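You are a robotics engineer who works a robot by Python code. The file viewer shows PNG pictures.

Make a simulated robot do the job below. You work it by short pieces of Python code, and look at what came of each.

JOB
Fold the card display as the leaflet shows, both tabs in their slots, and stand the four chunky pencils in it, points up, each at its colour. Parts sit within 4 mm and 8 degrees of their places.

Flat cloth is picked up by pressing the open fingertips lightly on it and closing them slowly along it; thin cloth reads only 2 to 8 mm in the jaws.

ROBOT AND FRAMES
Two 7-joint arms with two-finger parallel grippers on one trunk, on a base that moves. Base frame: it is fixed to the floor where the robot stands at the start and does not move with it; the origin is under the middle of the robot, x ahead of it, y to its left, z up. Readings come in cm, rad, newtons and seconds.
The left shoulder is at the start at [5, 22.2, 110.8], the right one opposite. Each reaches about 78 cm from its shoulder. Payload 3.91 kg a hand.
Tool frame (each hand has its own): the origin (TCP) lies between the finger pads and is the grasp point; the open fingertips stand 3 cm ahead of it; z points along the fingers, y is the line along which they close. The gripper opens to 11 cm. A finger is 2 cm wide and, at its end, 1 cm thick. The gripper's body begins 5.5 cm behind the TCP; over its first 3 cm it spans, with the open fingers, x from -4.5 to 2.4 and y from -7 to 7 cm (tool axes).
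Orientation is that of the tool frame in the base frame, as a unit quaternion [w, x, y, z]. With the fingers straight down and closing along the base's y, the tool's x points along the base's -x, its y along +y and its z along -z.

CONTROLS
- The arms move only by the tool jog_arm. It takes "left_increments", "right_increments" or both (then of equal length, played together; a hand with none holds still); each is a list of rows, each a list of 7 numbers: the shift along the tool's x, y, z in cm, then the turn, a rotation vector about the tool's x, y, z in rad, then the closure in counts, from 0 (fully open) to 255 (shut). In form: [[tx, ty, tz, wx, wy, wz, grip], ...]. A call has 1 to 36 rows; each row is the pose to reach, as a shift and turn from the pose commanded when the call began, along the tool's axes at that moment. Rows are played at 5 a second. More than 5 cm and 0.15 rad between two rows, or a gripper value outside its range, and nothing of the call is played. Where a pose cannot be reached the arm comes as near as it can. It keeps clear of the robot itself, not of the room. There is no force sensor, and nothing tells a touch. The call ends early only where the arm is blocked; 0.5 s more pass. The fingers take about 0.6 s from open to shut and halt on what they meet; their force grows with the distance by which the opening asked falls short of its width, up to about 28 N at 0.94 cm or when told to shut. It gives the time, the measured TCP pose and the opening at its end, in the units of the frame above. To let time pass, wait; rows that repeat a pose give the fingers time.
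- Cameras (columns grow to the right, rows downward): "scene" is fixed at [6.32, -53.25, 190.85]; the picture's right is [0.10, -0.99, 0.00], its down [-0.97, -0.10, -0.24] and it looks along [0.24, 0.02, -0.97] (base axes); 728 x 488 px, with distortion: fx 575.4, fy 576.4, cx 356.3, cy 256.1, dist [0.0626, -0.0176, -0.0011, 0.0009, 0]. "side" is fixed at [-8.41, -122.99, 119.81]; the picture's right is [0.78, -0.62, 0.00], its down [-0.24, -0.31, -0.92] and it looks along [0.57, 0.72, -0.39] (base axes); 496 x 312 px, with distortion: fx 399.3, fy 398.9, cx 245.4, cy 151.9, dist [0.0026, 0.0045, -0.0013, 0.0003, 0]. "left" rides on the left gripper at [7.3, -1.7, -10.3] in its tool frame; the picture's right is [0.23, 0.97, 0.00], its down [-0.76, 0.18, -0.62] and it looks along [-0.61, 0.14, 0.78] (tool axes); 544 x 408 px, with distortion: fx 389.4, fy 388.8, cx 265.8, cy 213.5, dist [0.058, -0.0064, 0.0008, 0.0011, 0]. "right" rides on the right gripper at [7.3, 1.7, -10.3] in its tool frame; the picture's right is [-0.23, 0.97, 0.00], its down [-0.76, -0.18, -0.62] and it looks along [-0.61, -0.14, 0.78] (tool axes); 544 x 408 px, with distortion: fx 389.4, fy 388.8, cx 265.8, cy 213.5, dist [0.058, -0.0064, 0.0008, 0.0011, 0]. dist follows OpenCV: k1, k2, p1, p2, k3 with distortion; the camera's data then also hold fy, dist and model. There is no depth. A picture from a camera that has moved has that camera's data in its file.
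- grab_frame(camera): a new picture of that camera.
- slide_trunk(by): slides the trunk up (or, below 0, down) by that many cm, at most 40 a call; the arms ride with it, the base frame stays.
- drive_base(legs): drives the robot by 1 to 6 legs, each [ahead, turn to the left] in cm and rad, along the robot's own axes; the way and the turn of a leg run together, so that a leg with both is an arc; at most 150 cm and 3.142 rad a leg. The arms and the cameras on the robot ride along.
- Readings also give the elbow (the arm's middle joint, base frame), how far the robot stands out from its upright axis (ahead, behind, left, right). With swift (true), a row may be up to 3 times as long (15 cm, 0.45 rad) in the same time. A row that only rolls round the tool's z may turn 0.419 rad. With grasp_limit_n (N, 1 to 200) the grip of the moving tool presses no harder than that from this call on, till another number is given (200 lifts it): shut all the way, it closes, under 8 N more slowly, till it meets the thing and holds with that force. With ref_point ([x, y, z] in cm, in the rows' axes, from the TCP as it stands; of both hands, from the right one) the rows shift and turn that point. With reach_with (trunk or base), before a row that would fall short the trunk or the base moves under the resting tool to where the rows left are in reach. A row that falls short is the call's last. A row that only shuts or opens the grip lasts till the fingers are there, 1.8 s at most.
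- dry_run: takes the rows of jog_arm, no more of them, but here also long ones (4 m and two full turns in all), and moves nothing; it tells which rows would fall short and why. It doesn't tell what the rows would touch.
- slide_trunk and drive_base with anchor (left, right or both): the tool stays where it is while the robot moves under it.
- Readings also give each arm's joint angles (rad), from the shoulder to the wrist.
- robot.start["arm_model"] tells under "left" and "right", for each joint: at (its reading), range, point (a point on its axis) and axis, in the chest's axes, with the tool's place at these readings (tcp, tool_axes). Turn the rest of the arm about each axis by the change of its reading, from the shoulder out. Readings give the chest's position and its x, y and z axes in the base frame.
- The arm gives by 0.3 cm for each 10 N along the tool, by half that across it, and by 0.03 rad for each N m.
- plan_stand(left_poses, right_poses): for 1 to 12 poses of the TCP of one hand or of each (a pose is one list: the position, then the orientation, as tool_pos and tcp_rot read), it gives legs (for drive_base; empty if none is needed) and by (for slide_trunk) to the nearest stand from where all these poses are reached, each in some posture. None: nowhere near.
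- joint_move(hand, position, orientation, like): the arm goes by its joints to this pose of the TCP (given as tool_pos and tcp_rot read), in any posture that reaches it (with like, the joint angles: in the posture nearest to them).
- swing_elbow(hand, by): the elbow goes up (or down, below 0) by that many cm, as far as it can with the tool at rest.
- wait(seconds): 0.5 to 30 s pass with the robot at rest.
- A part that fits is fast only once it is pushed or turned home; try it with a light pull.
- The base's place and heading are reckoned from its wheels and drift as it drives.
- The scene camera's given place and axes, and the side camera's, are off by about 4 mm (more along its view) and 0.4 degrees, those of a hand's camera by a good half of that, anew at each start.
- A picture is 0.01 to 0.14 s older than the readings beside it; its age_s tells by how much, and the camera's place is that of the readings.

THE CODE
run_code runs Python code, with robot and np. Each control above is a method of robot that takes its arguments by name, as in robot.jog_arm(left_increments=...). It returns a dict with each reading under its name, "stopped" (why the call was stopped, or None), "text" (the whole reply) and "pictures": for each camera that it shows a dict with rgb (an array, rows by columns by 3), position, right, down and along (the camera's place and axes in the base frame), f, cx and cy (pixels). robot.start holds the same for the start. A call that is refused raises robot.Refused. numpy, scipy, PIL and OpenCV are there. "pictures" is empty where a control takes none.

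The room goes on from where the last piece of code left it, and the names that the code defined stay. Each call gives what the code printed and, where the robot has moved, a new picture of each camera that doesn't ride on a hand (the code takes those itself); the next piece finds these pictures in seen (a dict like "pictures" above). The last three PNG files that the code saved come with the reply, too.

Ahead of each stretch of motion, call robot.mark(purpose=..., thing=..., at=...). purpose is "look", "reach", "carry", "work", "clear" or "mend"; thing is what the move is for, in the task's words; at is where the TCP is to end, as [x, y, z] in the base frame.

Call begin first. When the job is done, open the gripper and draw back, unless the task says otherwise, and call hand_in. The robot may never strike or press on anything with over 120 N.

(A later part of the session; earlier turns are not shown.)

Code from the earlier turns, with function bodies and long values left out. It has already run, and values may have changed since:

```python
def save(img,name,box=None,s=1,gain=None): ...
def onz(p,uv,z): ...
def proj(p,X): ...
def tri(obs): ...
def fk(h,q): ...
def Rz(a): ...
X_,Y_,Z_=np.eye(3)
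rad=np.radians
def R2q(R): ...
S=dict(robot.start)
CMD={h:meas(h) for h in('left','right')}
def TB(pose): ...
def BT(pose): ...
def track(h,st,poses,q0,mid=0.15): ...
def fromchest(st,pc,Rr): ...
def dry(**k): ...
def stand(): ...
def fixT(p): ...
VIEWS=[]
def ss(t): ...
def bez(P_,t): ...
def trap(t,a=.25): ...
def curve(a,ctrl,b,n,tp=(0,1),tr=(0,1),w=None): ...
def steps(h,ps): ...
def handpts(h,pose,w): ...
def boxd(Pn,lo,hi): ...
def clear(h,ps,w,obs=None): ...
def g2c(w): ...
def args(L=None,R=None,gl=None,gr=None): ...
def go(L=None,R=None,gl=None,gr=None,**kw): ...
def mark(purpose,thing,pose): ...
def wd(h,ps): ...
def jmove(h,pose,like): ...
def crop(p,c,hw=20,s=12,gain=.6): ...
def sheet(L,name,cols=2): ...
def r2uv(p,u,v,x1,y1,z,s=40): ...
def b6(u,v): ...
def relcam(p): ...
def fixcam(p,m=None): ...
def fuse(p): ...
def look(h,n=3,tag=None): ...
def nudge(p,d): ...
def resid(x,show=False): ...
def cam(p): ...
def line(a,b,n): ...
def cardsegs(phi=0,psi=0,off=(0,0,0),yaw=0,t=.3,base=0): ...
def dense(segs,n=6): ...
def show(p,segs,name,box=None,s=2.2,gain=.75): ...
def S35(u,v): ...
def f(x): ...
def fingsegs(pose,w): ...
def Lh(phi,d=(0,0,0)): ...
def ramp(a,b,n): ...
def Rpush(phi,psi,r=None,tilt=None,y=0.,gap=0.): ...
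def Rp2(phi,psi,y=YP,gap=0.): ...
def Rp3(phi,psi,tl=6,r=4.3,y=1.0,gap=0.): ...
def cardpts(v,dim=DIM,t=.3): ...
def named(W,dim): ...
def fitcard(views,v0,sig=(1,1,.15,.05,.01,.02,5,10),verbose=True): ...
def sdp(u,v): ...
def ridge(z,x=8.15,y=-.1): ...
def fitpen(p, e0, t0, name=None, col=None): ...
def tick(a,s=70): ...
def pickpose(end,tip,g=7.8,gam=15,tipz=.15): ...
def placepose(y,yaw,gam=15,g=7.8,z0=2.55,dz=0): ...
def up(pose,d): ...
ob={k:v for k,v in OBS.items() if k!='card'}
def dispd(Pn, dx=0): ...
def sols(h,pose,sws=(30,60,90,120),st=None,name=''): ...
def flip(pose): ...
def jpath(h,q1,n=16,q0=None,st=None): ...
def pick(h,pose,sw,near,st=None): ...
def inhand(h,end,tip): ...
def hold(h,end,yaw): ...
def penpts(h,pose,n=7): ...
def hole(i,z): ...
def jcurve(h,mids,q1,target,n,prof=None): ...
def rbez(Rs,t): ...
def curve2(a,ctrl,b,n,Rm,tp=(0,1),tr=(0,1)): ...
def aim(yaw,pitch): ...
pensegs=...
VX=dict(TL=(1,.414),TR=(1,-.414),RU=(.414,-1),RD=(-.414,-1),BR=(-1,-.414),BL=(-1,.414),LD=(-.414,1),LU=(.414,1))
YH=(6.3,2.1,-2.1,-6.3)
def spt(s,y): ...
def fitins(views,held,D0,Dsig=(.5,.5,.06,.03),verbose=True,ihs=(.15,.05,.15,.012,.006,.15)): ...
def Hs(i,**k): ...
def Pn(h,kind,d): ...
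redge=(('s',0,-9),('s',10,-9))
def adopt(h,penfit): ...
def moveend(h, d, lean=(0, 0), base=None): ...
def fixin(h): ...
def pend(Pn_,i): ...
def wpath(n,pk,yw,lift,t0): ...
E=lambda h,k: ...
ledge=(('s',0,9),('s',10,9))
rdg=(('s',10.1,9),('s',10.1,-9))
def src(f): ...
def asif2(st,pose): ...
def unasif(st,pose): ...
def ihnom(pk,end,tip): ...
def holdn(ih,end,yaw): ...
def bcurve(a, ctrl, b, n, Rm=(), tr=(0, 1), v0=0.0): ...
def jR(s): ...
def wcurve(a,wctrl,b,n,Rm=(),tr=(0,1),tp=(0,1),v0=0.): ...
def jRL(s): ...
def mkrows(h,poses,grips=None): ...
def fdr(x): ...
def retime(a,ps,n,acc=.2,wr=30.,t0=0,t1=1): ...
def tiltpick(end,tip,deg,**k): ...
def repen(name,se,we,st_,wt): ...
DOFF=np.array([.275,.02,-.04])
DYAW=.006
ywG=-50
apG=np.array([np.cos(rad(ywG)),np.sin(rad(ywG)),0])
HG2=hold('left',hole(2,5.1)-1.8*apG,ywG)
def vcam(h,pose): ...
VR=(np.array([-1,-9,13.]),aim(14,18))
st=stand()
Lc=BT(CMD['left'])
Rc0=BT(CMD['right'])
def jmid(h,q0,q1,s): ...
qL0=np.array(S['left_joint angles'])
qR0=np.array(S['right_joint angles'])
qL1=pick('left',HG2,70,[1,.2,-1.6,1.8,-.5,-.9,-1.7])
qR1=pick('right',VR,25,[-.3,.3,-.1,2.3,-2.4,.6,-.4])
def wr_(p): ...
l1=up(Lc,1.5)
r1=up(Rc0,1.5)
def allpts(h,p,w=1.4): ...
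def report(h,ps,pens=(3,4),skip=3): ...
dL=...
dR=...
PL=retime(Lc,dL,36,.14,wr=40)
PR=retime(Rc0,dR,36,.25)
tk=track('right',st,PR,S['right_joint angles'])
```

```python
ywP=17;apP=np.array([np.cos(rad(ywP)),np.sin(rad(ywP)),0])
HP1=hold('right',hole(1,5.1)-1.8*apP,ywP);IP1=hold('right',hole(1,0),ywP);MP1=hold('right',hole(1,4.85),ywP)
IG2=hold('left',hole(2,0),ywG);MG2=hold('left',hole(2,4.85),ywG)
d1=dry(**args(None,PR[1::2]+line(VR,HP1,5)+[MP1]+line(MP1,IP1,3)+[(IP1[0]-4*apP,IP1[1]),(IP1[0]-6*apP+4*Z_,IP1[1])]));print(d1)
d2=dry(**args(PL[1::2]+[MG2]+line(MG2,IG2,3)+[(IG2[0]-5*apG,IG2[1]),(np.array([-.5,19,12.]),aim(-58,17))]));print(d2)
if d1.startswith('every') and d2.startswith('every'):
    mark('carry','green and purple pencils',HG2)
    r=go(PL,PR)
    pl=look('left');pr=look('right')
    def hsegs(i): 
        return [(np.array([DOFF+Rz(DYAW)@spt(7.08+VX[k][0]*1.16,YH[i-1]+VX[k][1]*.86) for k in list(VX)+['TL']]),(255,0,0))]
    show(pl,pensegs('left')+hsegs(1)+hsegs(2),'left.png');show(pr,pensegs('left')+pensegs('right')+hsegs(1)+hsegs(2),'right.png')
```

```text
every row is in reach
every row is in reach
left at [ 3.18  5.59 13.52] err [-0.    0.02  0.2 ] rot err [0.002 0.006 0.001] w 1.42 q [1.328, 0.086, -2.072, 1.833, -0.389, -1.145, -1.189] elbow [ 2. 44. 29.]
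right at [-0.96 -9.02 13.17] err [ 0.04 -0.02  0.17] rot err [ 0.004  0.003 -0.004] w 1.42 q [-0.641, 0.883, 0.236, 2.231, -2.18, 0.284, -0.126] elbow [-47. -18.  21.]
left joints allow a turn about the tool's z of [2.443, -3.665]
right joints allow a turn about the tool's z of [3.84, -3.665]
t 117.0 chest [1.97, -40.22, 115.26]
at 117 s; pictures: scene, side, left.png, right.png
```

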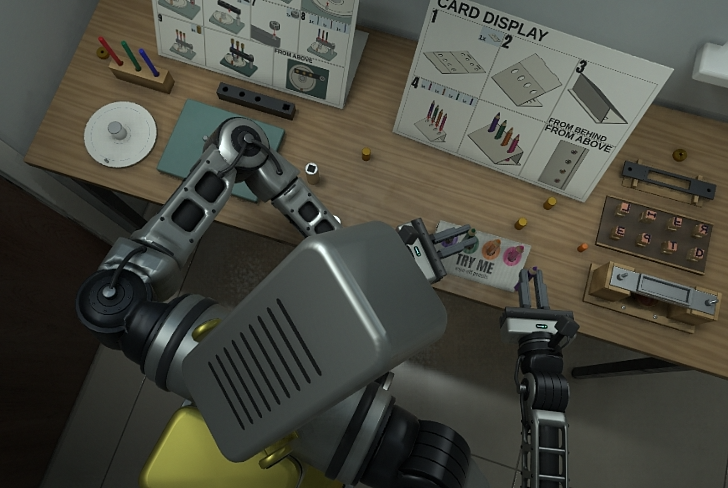

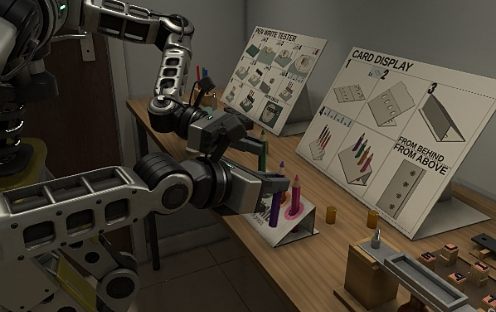

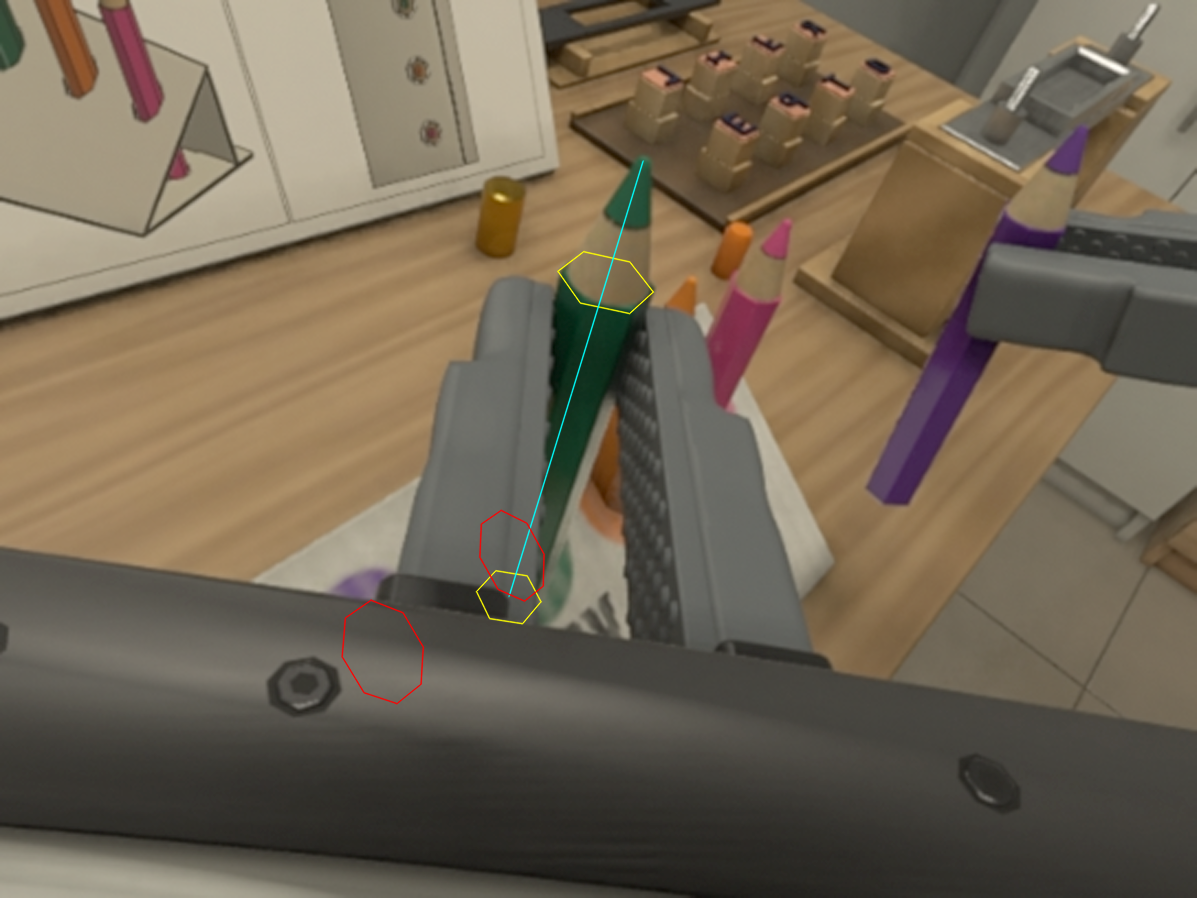

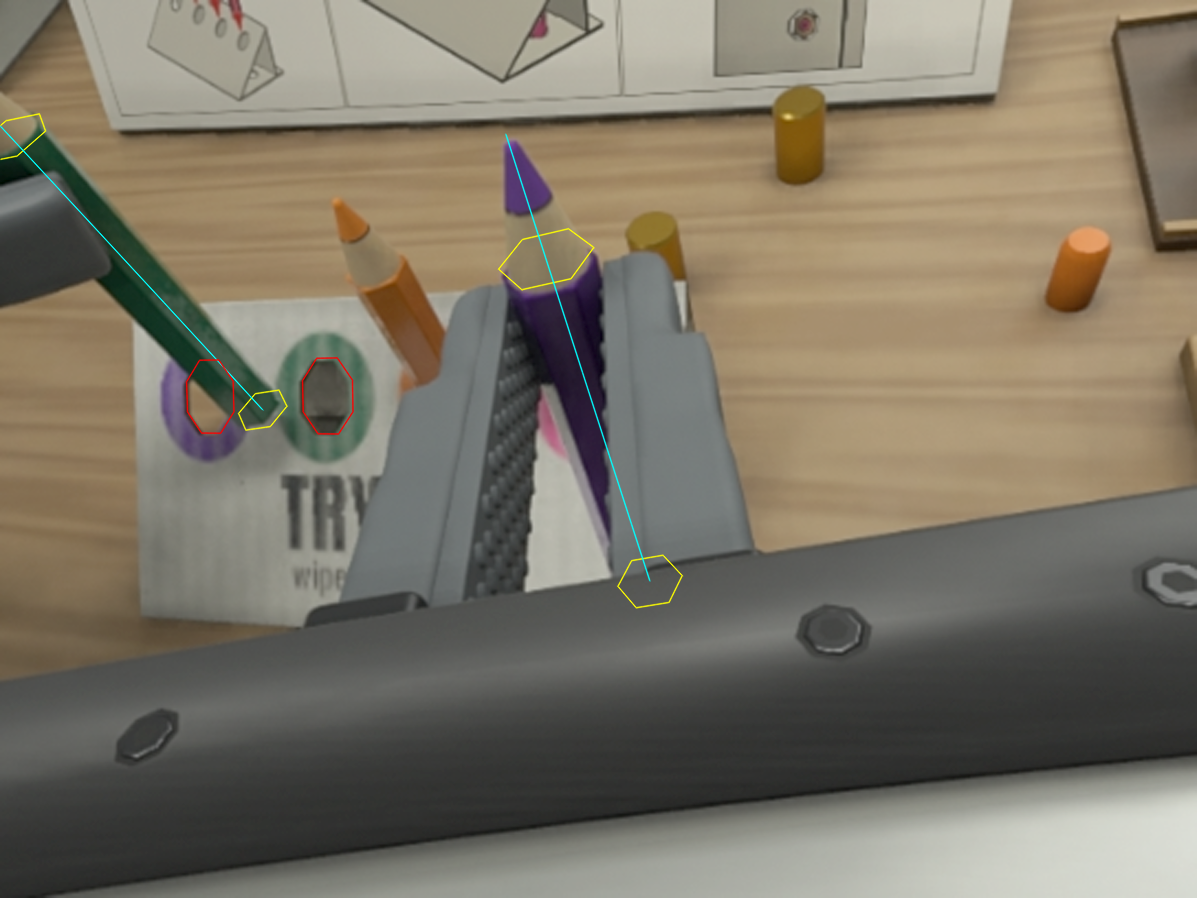

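```python
pl=look('left',5);pr=look('right',5)
sheet([crop(pr,(148,180),22,12),crop(pr,(112,180),22,12),crop(pr,(75,150),22,12),crop(pr,(70,270),22,12)],'a.png',2)
sheet([crop(pr,(300,135),22,12),crop(pr,(22,70),22,12),crop(pr,(55,110),22,12),crop(pr,(240,80),22,12)],'b.png',2)
sheet([crop(pl,(288,85),22,9),crop(pl,(320,145),22,9),crop(pl,(368,250),22,9),crop(pl,(405,215),22,9),crop(pl,(485,75),22,9),crop(pl,(135,255),22,9),crop(pl,(255,235),22,9),crop(pl,(275,135),22,9),crop(pl,(470,105),22,9)],'c.png',3)
for h,p in (('left',pl),('right',pr)):
    for hh_ in ('left','right'):
        sg=pensegs(hh_);print(h,'sees',hh_,'b',proj(cam(p),sg[0][0][:6]).round(1).tolist(),'t',proj(cam(p),sg[1][0][:6]).round(1).tolist())
print(dict(zip(VX,proj(cam(pr),hsegs(2)[0][0]).round(1).tolist())))
```

```text
left sees left b [[245.4, 273.0], [239.2, 261.3], [224.9, 258.9], [216.1, 268.4], [222.1, 280.7], [237.1, 283.0]] t [[296.5, 132.3], [285.8, 118.6], [264.8, 113.9], [253.1, 122.8], [263.3, 137.3], [285.7, 142.0]]
left sees right b [[403.4, 216.0], [392.5, 215.5], [389.7, 222.3], [398.0, 229.8], [409.3, 230.3], [411.8, 223.3]] t [[468.8, 91.2], [454.4, 90.2], [452.1, 96.2], [464.7, 103.5], [479.8, 104.4], [481.5, 98.1]]
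right sees left b [[122.4, 193.4], [129.9, 184.2], [126.3, 176.8], [115.5, 178.5], [108.0, 187.4], [111.3, 195.0]] t [[7.2, 70.4], [20.2, 59.1], [17.4, 51.3], [2.3, 54.4], [-10.6, 65.3], [-8.5, 73.5]]
right sees right b [[309.6, 261.1], [300.9, 251.9], [286.6, 254.3], [280.4, 266.0], [288.7, 275.8], [303.6, 273.3]] t [[269.4, 112.0], [257.9, 103.5], [236.9, 108.4], [226.2, 121.9], [236.7, 131.2], [259.1, 126.2]]
{'TL': [143.4, 162.4], 'TR': [152.8, 162.2], 'RU': [159.7, 172.3], 'RD': [160.0, 186.7], 'BR': [153.4, 196.8], 'BL': [144.1, 196.7], 'LD': [137.3, 186.7], 'LU': [137.1, 172.5]}
at 117 s; pictures: a.png, b.png, c.png
```

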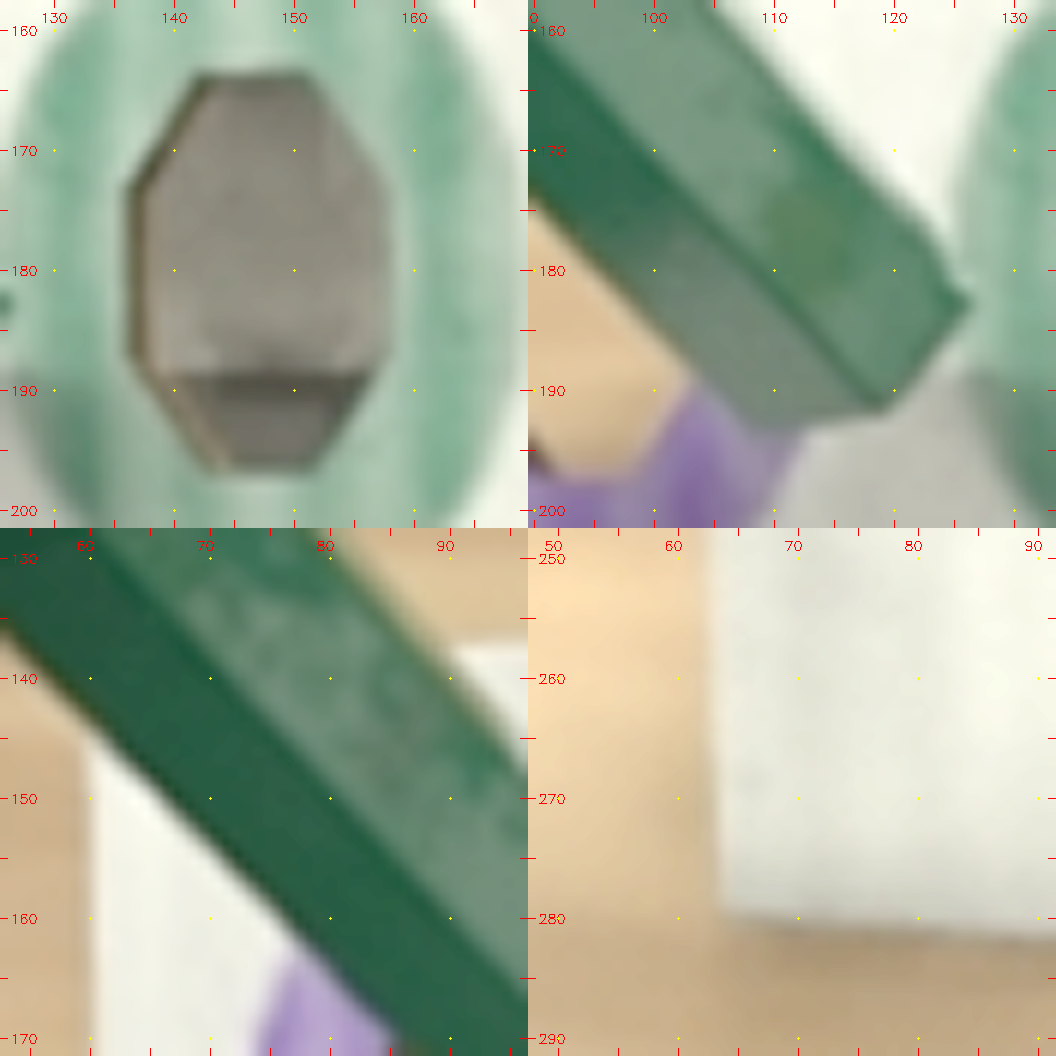

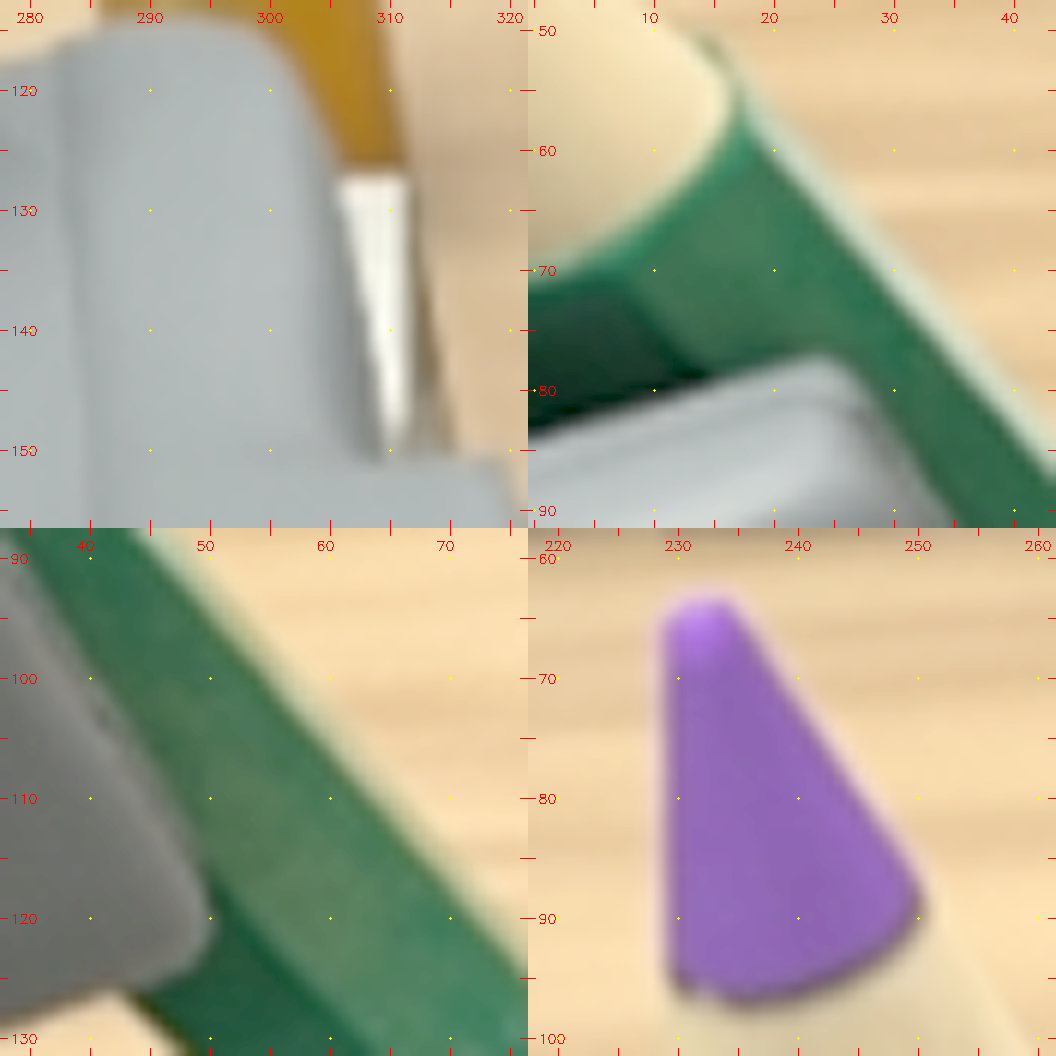

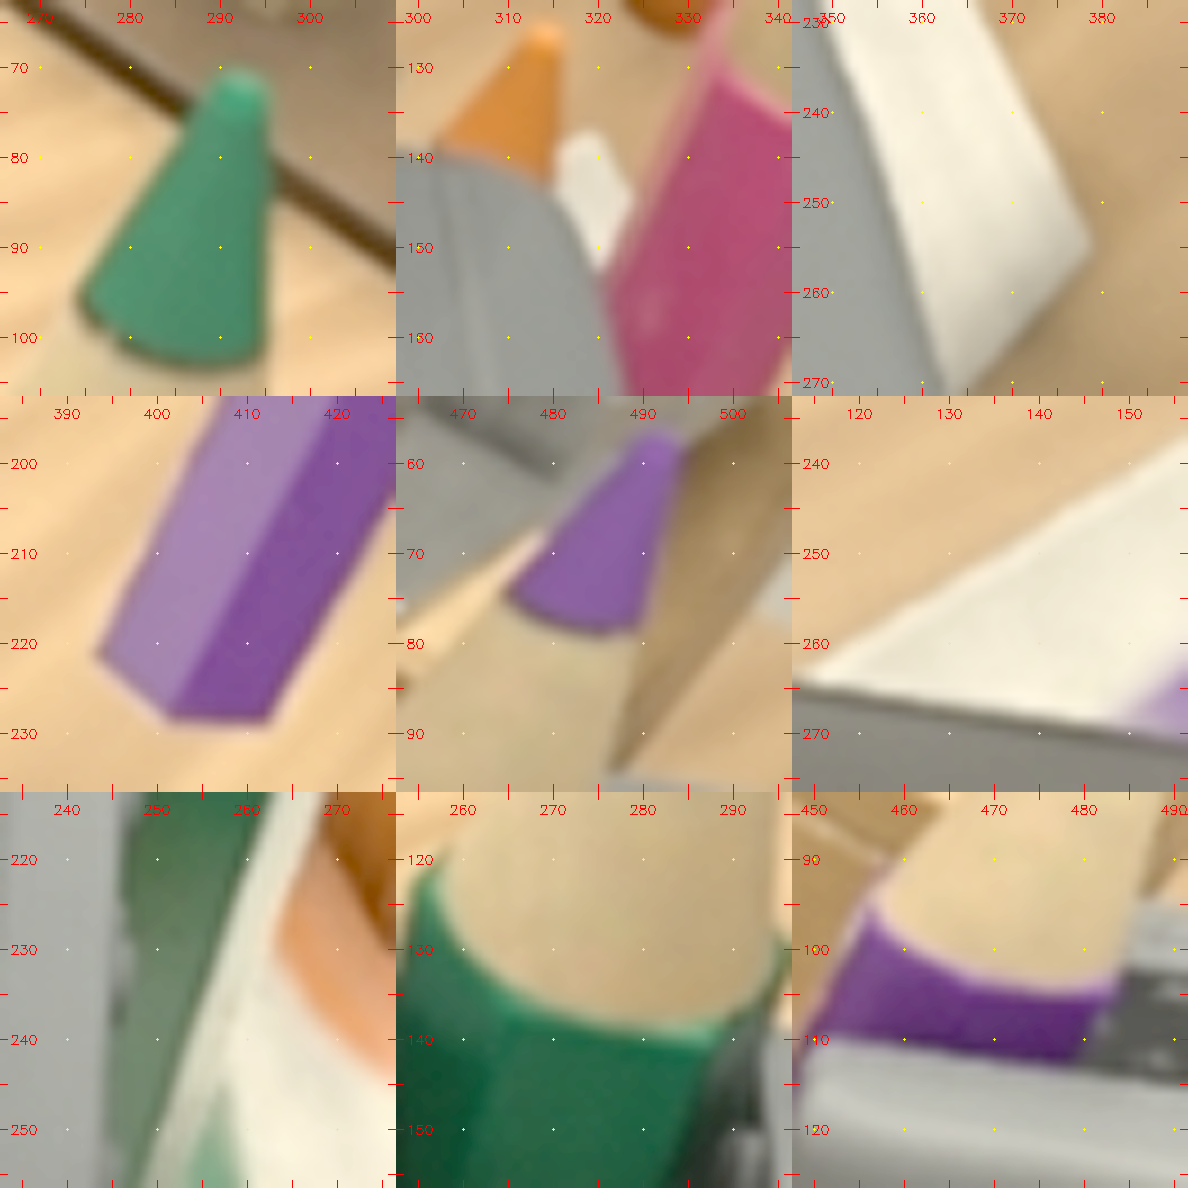

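```python
oR={**Hs(2,TL=(142,163.5),TR=(151,163.2),RU=(158,173),RD=(158.2,187),BR=(151.8,197.2),BL=(142.6,197.2),LD=(135.9,187),LU=(135.8,172.8)),
    **Pn('left','b',{0:(119.3,192.2),1:(126.5,183),2:(122.8,175.8),5:(108.3,193.7)}),**Pn('left','t',{2:(15,50.3)}),('s',10.1,-9):(311.5,126.8),('right','tip'):(232,65)}
lR=[(E('left',5),(60,144.7)),(E('left',5),(70,154.6)),(E('left',1),(50,95.5)),(E('left',1),(30,72)),(ledge,(60,150)),(ledge,(63.3,275)),(rdg,(95,137.2))]
oL={('left','tip'):(292.5,72),**Pn('left','t',{5:(287,140.5),4:(264,136.5),3:(255,121.5)}),('s',10.1,-9):(319.5,136.5),
    **Pn('right','b',{2:(393,221),3:(401.3,228.6),4:(412.5,229.2)}),('right','tip'):(492.5,57.3),**Pn('right','t',{2:(455.5,95.5)})}
lL=[(E('left',5),(255,235)),(E('left',5),(260,219.5)),(redge,(370,238)),(redge,(374,246)),(rdg,(130,254.3)),(rdg,(150,241))]
res_,Dn,penfit,nd,mt=fitins([(pr,oR,lR),(pl,oL,lL)],{'left':2,'right':1},np.array([.275,.02,-.04,.006]),Dsig=(.2,.2,.06,.01))
print('expected',(-1.8*apG).round(3),5.1)
```

```text
right rms 0.23 [] [-0.1  0.2 -0.3  0.2  0.3  0.2  0.4]
left rms 0.3 [] [ 0.3  0.  -0.  -0.1  0.2 -0.6]
D [ 0.27   0.034 -0.067  0.015] dims [ 1.14  0.85  0.77  9.27 11.31]
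left end - hole foot [-1.154  1.409  5.244] lean [ 0. -0.] sd [0.032 0.043 0.047 0.004 0.005] nudge [ 0.015  0.04   0.051  0.002  0.001 -0.   ] inhand [ 0.071 -0.007 -0.06   0.002 -0.     0.009]
right end - hole foot [ -5.67  -15.123   4.522] lean [0.133 0.031] sd [0.068 0.058 0.045 0.004 0.005] nudge [-0.014 -0.044  0.023  0.003 -0.001 -0.001] inhand [-0.007  0.004 -0.063  0.001 -0.    -0.038]
{'left': array([ 0.003, -0.001,  0.001, -0.   , -0.001,  0.   ]), 'right': array([ 0.004,  0.004, -0.002, -0.   ,  0.   ,  0.001])}
expected [-1.157  1.379 -0.   ] 5.1
at 117 s; pictures: none, as the robot has not moved
```

```python
v=res_['left'];cur=BT(CMD['left'])
MG=moveend('left',[-v[0],-v[1],4.85-v[2]],v[3:])
PL=curve(cur,[MG[0]+np.array([0,0,.4])],MG,5)
mark('carry','green pencil',MG)
r=go(PL)
pl=look('left',5);pr=look('right',5)
sheet([crop(pr,(146,178),22,12),crop(pr,(100,140),22,12),crop(pr,(45,55),22,12),crop(pr,(300,135),22,12)],'a.png',2)
sheet([crop(pl,(288,85),22,9),crop(pl,(335,170),22,9),crop(pl,(385,270),22,9),crop(pl,(430,240),22,9),crop(pl,(515,90),22,9),crop(pl,(175,255),22,9),crop(pl,(255,235),22,9),crop(pl,(275,135),22,9),crop(pl,(255,265),22,9)],'c.png',3)
for h,p in (('left',pl),('right',pr)):
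    for hh_ in ('left','right'):
        sg=pensegs(hh_);print(h,'sees',hh_,'b',proj(cam(p),sg[0][0][:6]).round(1).tolist(),'t',proj(cam(p),sg[1][0][:6]).round(1).tolist())
save(pl['rgb'],'left.png',s=2,gain=.8)
```

```text
left at [ 4.26  4.17 12.9 ] err [-0.08  0.   -0.03] rot err [0.002 0.006 0.001] w 1.42 q [1.332, 0.044, -2.073, 1.752, -0.377, -1.105, -1.162] elbow [ 2. 42. 29.]
left joints allow a turn about the tool's z of [2.443, -3.491]
t 118.4 chest [1.97, -40.22, 115.26]
left sees left b [[245.0, 272.2], [238.8, 260.3], [224.4, 257.9], [215.6, 267.4], [221.5, 279.8], [236.6, 282.2]] t [[296.7, 129.6], [286.0, 115.8], [264.8, 111.0], [252.9, 119.9], [263.1, 134.5], [285.8, 139.3]]
left sees right b [[412.3, 232.3], [400.7, 231.7], [397.9, 239.3], [407.0, 247.7], [418.9, 248.2], [421.4, 240.3]] t [[486.8, 102.4], [471.1, 101.4], [469.0, 108.2], [483.3, 116.4], [499.7, 117.5], [501.1, 110.2]]
right sees left b [[150.7, 182.5], [157.7, 173.6], [153.7, 166.6], [143.1, 168.2], [136.0, 176.9], [139.7, 184.1]] t [[52.2, 58.8], [63.9, 48.0], [60.2, 40.7], [45.4, 43.8], [33.7, 54.3], [36.8, 62.0]]
right sees right b [[309.9, 261.1], [301.1, 251.8], [286.9, 254.2], [280.6, 265.9], [288.9, 275.7], [303.9, 273.2]] t [[269.6, 111.8], [258.1, 103.3], [237.1, 108.2], [226.3, 121.7], [236.9, 131.0], [259.2, 126.0]]
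at 118 s; pictures: scene, side, a.png, c.png, left.png
```

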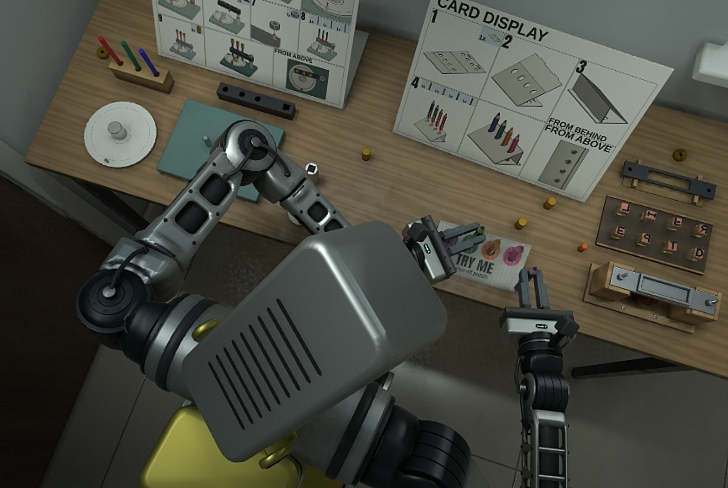

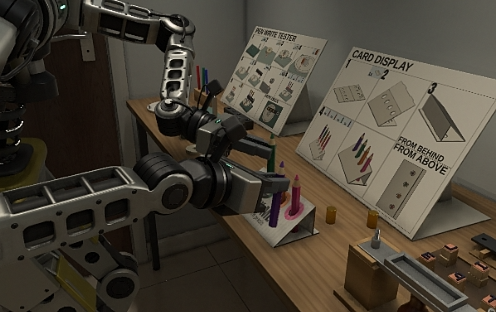

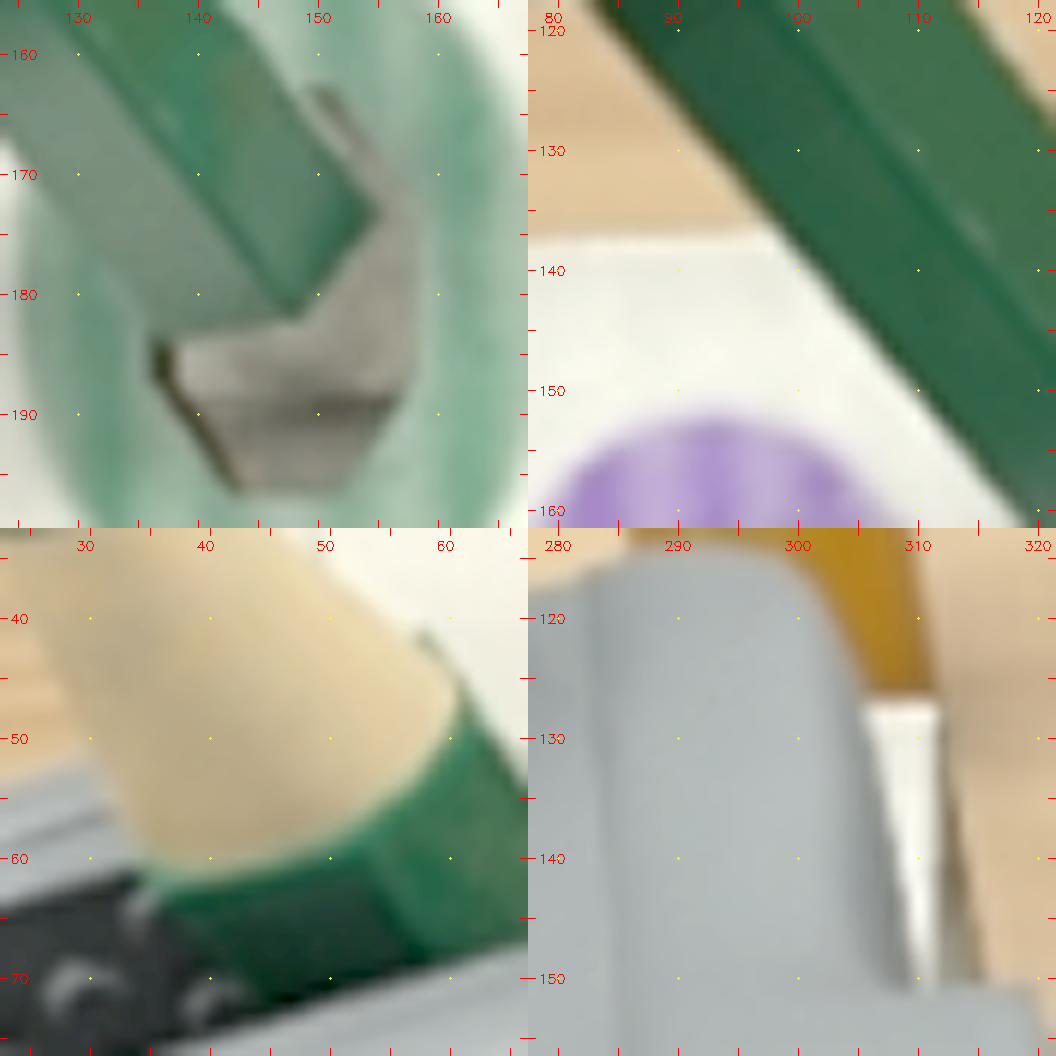

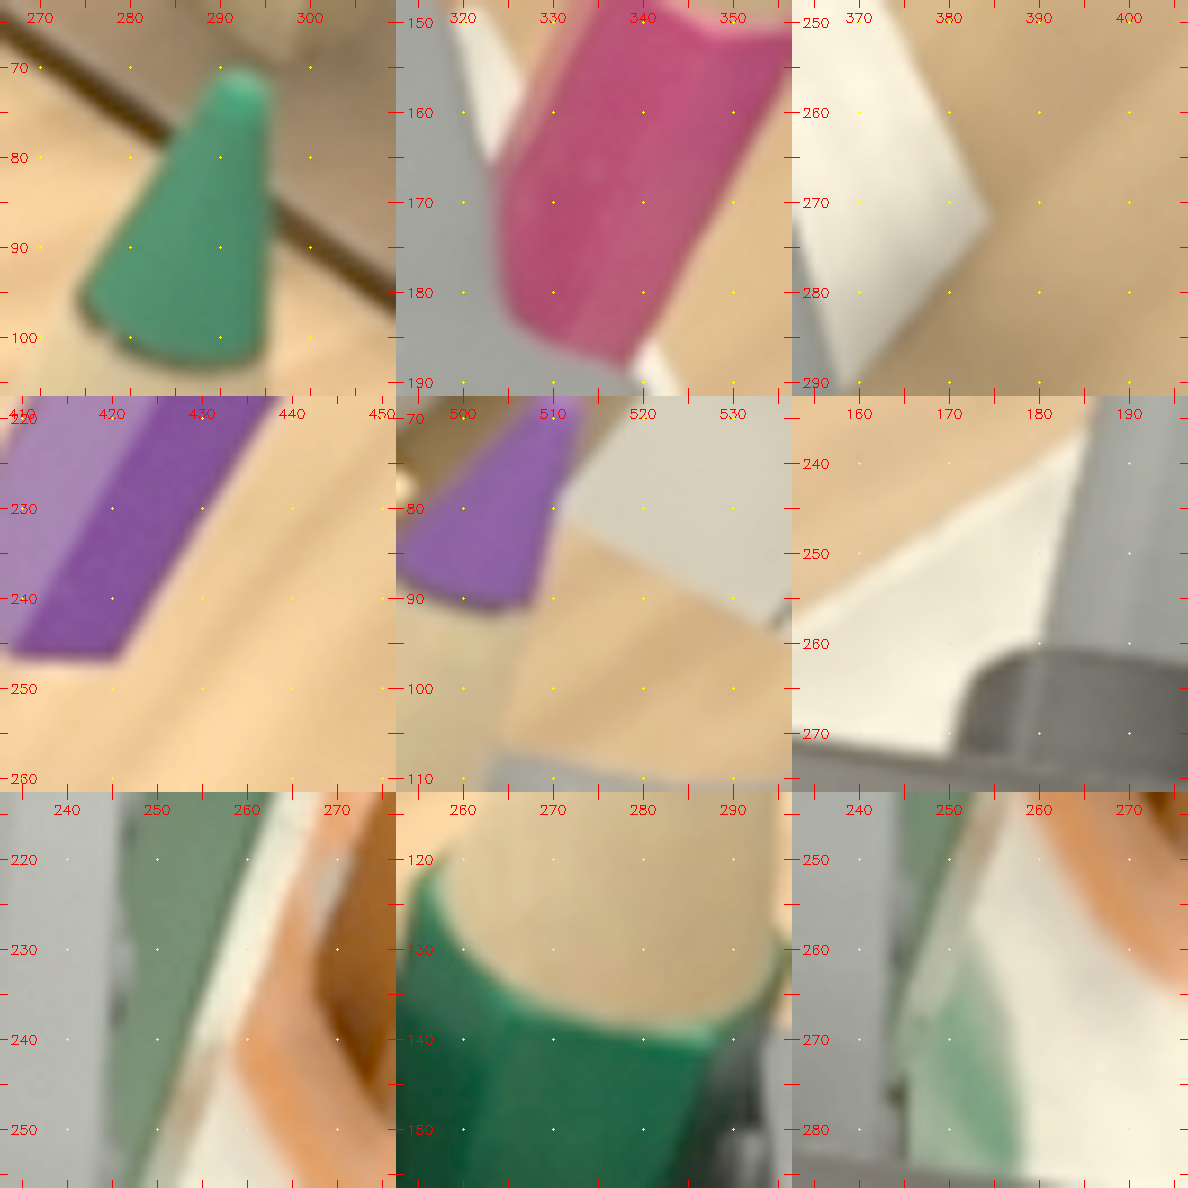

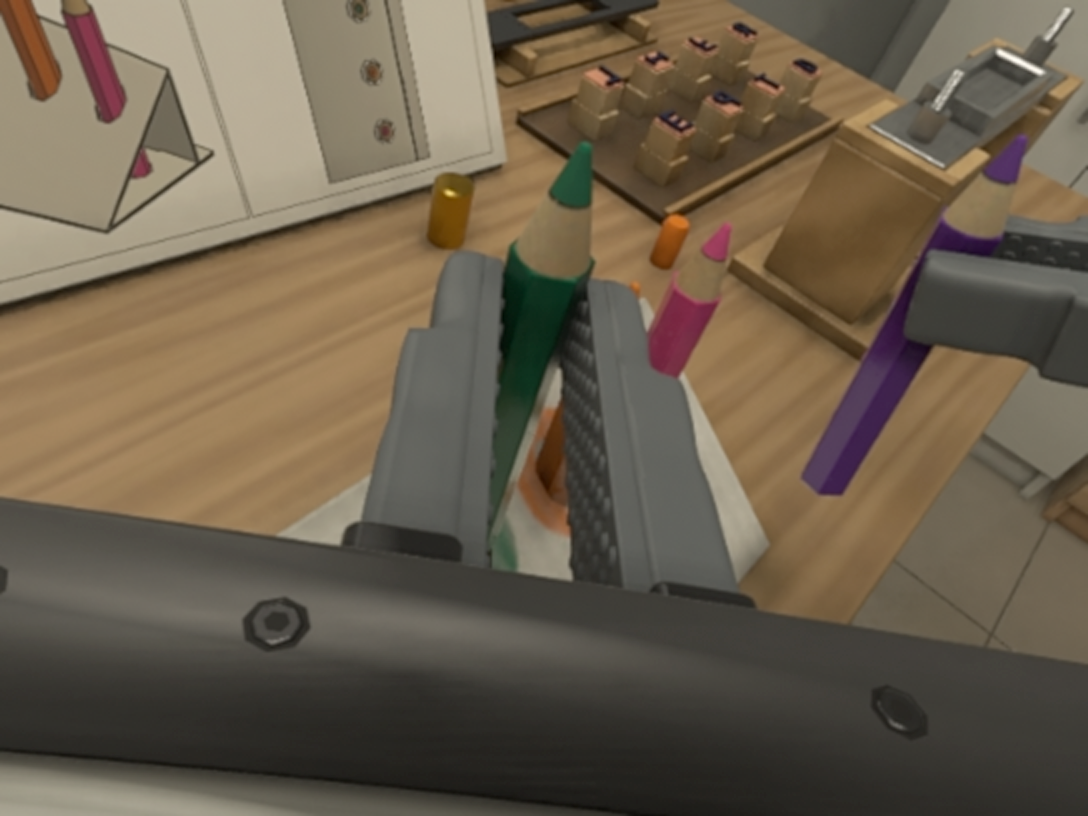

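```python
oR={**Hs(2,TR=(151,162.9),RU=(158,173),RD=(158.2,187),BR=(151.8,197),BL=(142.6,197),LD=(135.9,186.7)),
    **Pn('left','b',{0:(148.2,182.4),1:(155.2,173.4),5:(137,184)}),**Pn('left','t',{2:(57.8,40.8)}),('s',10.1,-9):(311.6,126.7),('right','tip'):(232,65)}
lR=[(E('left',5),(90,127.7)),(E('left',5),(110,151.8)),(E('left',0),(130,159.5)),(E('left',1),(145,160.5)),(ledge,(60,150)),(ledge,(63.3,275)),(rdg,(95,137))]
oL={('left','tip'):(292.5,72),**Pn('left','t',{5:(287,140.5),4:(264,136.5),3:(255,121.5)}),
    **Pn('right','b',{3:(409,246.3),4:(421,246.8)}),('right','tip'):(510.8,68)}
lL=[(E('left',5),(255,235)),(E('left',5),(260,219.5)),(redge,(376.5,255)),(redge,(381,264.5)),(redge,(324.5,154)),(rdg,(160,252.2)),(rdg,(180,239.3))]
res_,Dn2,penfit,nd,mt=fitins([(pr,oR,lR),(pl,oL,lL)],{'left':2,'right':1},Dn,Dsig=(.1,.1,.05,.005))
```

```text
right rms 0.22 [] [ 0.2  0.   0.1 -0.3  0.3  0.4  0.4]
left rms 0.3 [] [ 0.3  0.   0.5  0.2 -0.6 -0.4 -0.3]
D [ 0.321  0.032 -0.074  0.015] dims [ 1.15  0.84  0.77  9.27 11.33]
left end - hole foot [-0.074 -0.05   4.819] lean [-0.003  0.003] sd [0.032 0.043 0.047 0.004 0.005] nudge [-0.044  0.033  0.052  0.004  0.001  0.001] inhand [ 0.036  0.001 -0.033  0.007 -0.001  0.009]
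right end - hole foot [ -5.704 -15.115   4.475] lean [0.132 0.031] sd [0.071 0.061 0.048 0.005 0.006] nudge [-0.006 -0.031 -0.021  0.003 -0.003 -0.001] inhand [-0.021  0.005 -0.067 -0.    -0.001  0.002]
{'left': array([ 0.004,  0.001, -0.028,  0.   , -0.001,  0.   ]), 'right': array([-0.002,  0.002,  0.013, -0.   ,  0.001,  0.001])}
at 118 s; pictures: none, as the robot has not moved
```

```python
v=res_['left'];cur=BT(CMD['left'])
A1=moveend('left',[-v[0]*.9,-v[1]*.8,0],v[3:]*.5);A2=(A1[0]+Z_*(.08-v[2]),A1[1])
PL=[A1]+line(A1,A2,12)
hp_=handpts('left',A2,2.6);print('disp',dispd(hp_,.3),'orange',pend(hp_,3),pend(hp_,4))
d_=dry(**args(PL));print(d_)
if d_.startswith('every'):
    mark('work','green pencil',A2)
    r=go(PL)
    pl=look('left',4);pr=look('right',4)
    save(pl['rgb'],'left.png',s=2,gain=.8);save(pr['rgb'],'right.png',s=2,gain=.8)
    sheet([crop(pr,(146,178),22,12),crop(pr,(300,135),22,12),crop(pl,(288,85),22,12),crop(pr,(70,270),22,12)],'a.png',2)
```

```text
disp 0.787027992883953 orange 1.9750822949599638 5.940811610680925
every row is in reach
left at [4.37 4.23 8.42] err [-0.05  0.04  0.23] rot err [-0.     0.002  0.   ] w 1.42 q [1.223, 0.023, -2.119, 1.625, -0.497, -1.073, -1.094] elbow [ 0. 42. 26.]
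left joints allow a turn about the tool's z of [2.269, -3.665]
t 121.2 chest [1.96, -40.2, 115.26]
at 121 s; pictures: scene, side, left.png, right.png, a.png
```

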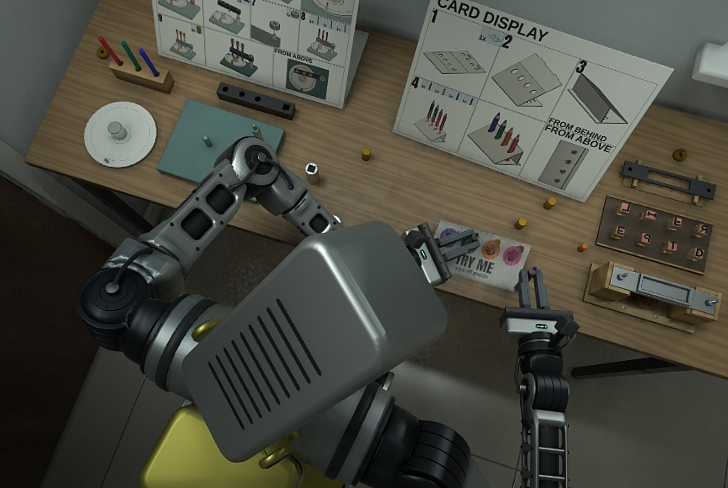

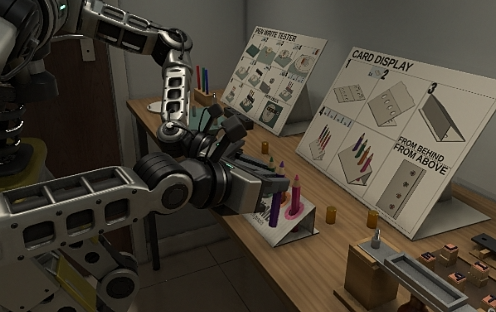

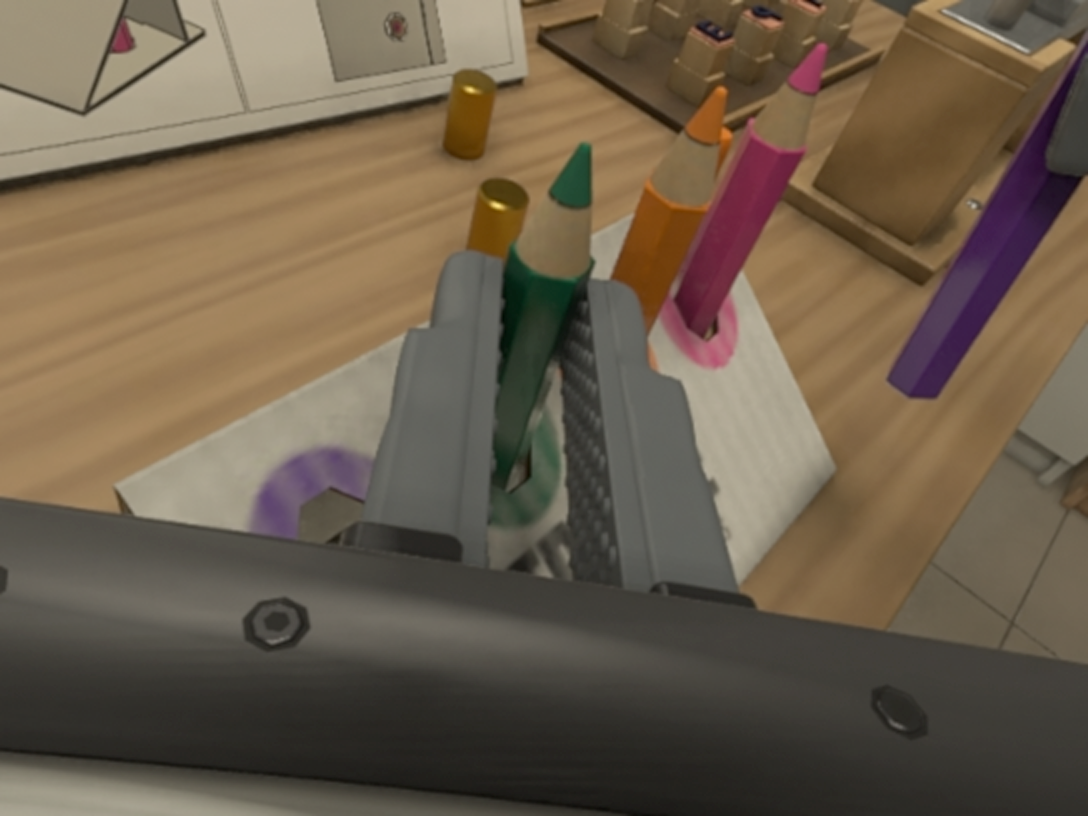

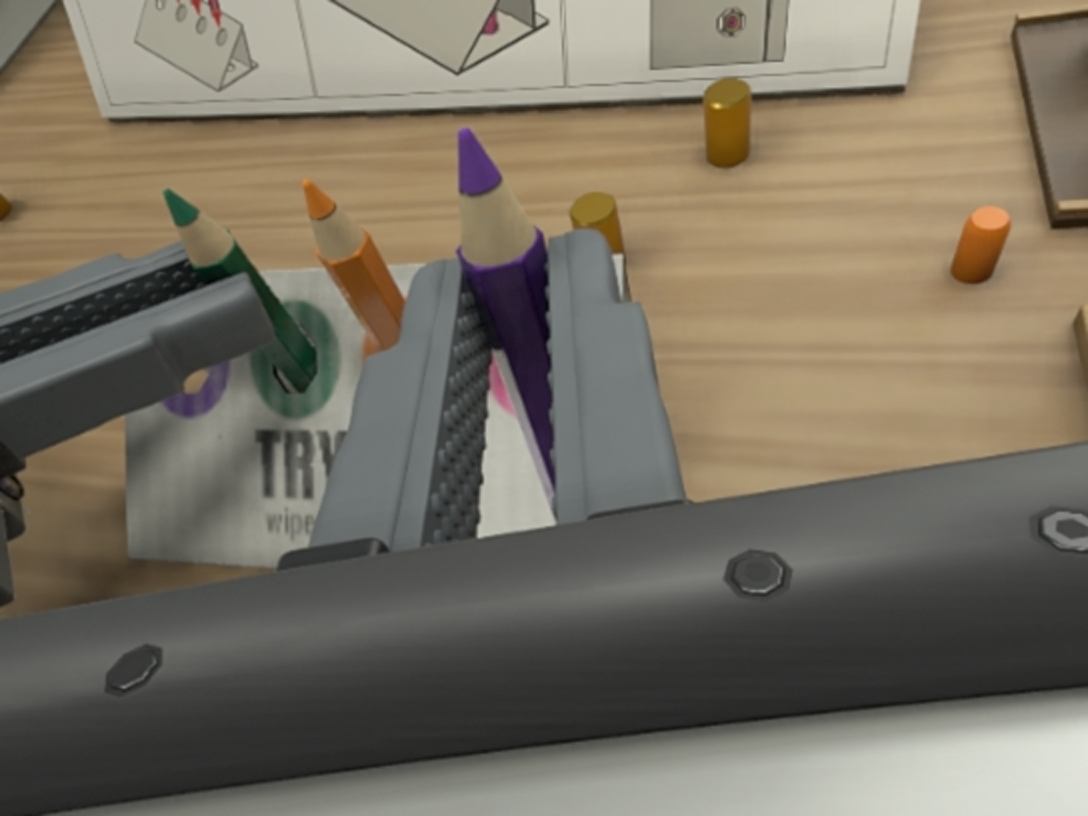

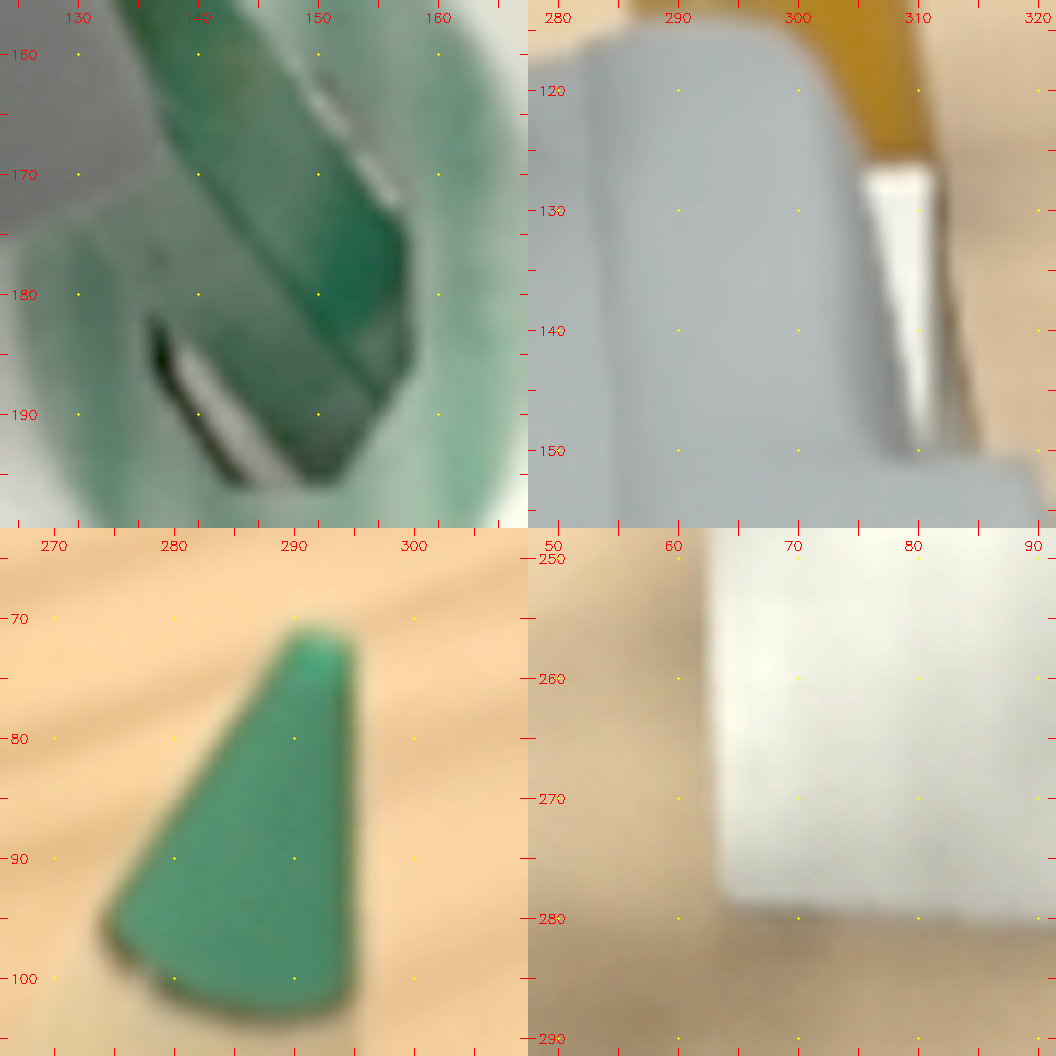

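```python
sheet([crop(pl,(292,75),12,14),crop(pl,(360,48),12,14),crop(pl,(410,26),12,14),crop(pr,(86,98),12,14),crop(pr,(155,94),12,14),crop(pl,(62,245),12,14)],'a.png',3)
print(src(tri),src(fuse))
```

```text
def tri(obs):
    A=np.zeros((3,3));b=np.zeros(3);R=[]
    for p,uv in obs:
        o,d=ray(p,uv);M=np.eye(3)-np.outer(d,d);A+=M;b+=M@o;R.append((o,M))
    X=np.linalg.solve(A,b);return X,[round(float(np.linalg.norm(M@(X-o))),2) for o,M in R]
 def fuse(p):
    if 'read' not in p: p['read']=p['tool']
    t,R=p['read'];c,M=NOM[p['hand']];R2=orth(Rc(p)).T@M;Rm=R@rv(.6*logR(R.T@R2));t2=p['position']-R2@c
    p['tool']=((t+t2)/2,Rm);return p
at 121 s; pictures: a.png
```

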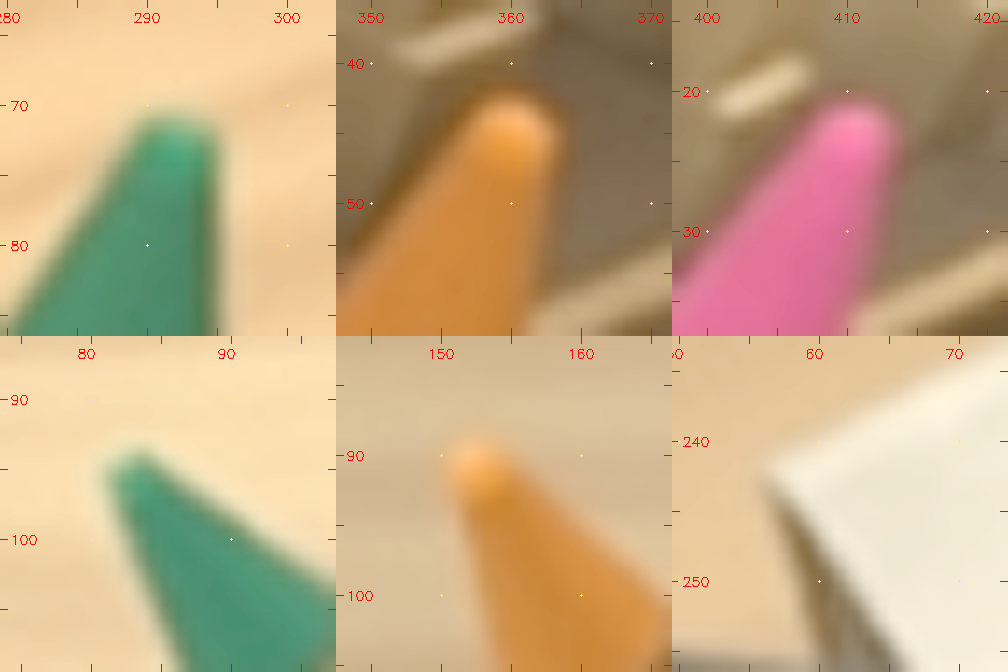

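```python
cl,cr=cam(pl),cam(pr)
print('green',tri([(cl,(292.2,73)),(cr,(83.3,95.7))]));print('orange',tri([(cl,(360.3,44.5)),(cr,(152.6,90.7))]))
print('pink',onz(cl,(410.6,22.7),11.3),'ridgeL',onz(cl,(56.5,242),6.07))
DOFF=Dn2[:3].copy();DYAW=Dn2[3];print([hole(i,0).round(2) for i in (1,2,3,4)])
```

```text
green (array([ 6.04 ,  2.201, 11.45 ]), [0.01, 0.01])
orange (array([ 6.054, -1.869, 11.486]), [0.01, 0.01])
pink [ 6.318 -6.767 11.3  ] ridgeL [8.313 9.176 6.07 ]
[array([ 6.02,  6.42, -0.07]), array([ 6.08,  2.22, -0.07]), array([ 6.14, -1.98, -0.07]), array([ 6.2 , -6.18, -0.07])]
at 121 s; pictures: none, as the robot has not moved
```

```python
sheet([crop(pl,(165,255),20,9),crop(pl,(405,225),20,9),crop(pl,(375,150),20,9),crop(pl,(460,185),20,9),crop(pl,(150,200),20,9),crop(pl,(305,115),20,9),crop(pl,(352,158),20,9),crop(pl,(340,95),20,9),crop(pl,(390,70),20,9)],'a.png',3)
print({i:dict(zip(VX,proj(cl,hsegs(i)[0][0]).round(1).tolist())) for i in (1,4)})
sg=pensegs('right');print(proj(cl,sg[0][0][:6]).round(1).tolist())
```

```text
{1: {'TL': [148.6, 252.4], 'TR': [164.3, 242.4], 'RU': [183.7, 250.7], 'RD': [196.0, 271.5], 'BR': [194.9, 293.5], 'BL': [180.6, 304.8], 'LD': [160.4, 297.9], 'LU': [146.7, 275.8]}, 4: {'TL': [333.4, 134.6], 'TR': [340.1, 130.3], 'RU': [349.8, 137.9], 'RD': [356.8, 152.6], 'BR': [357.4, 166.2], 'BL': [351.1, 171.1], 'LD': [341.3, 164.0], 'LU': [333.9, 148.8]}}
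[[454.8, 182.9], [441.5, 182.3], [439.1, 189.8], [450.6, 198.5], [464.4, 199.1], [466.3, 191.2]]
at 121 s; pictures: a.png
```

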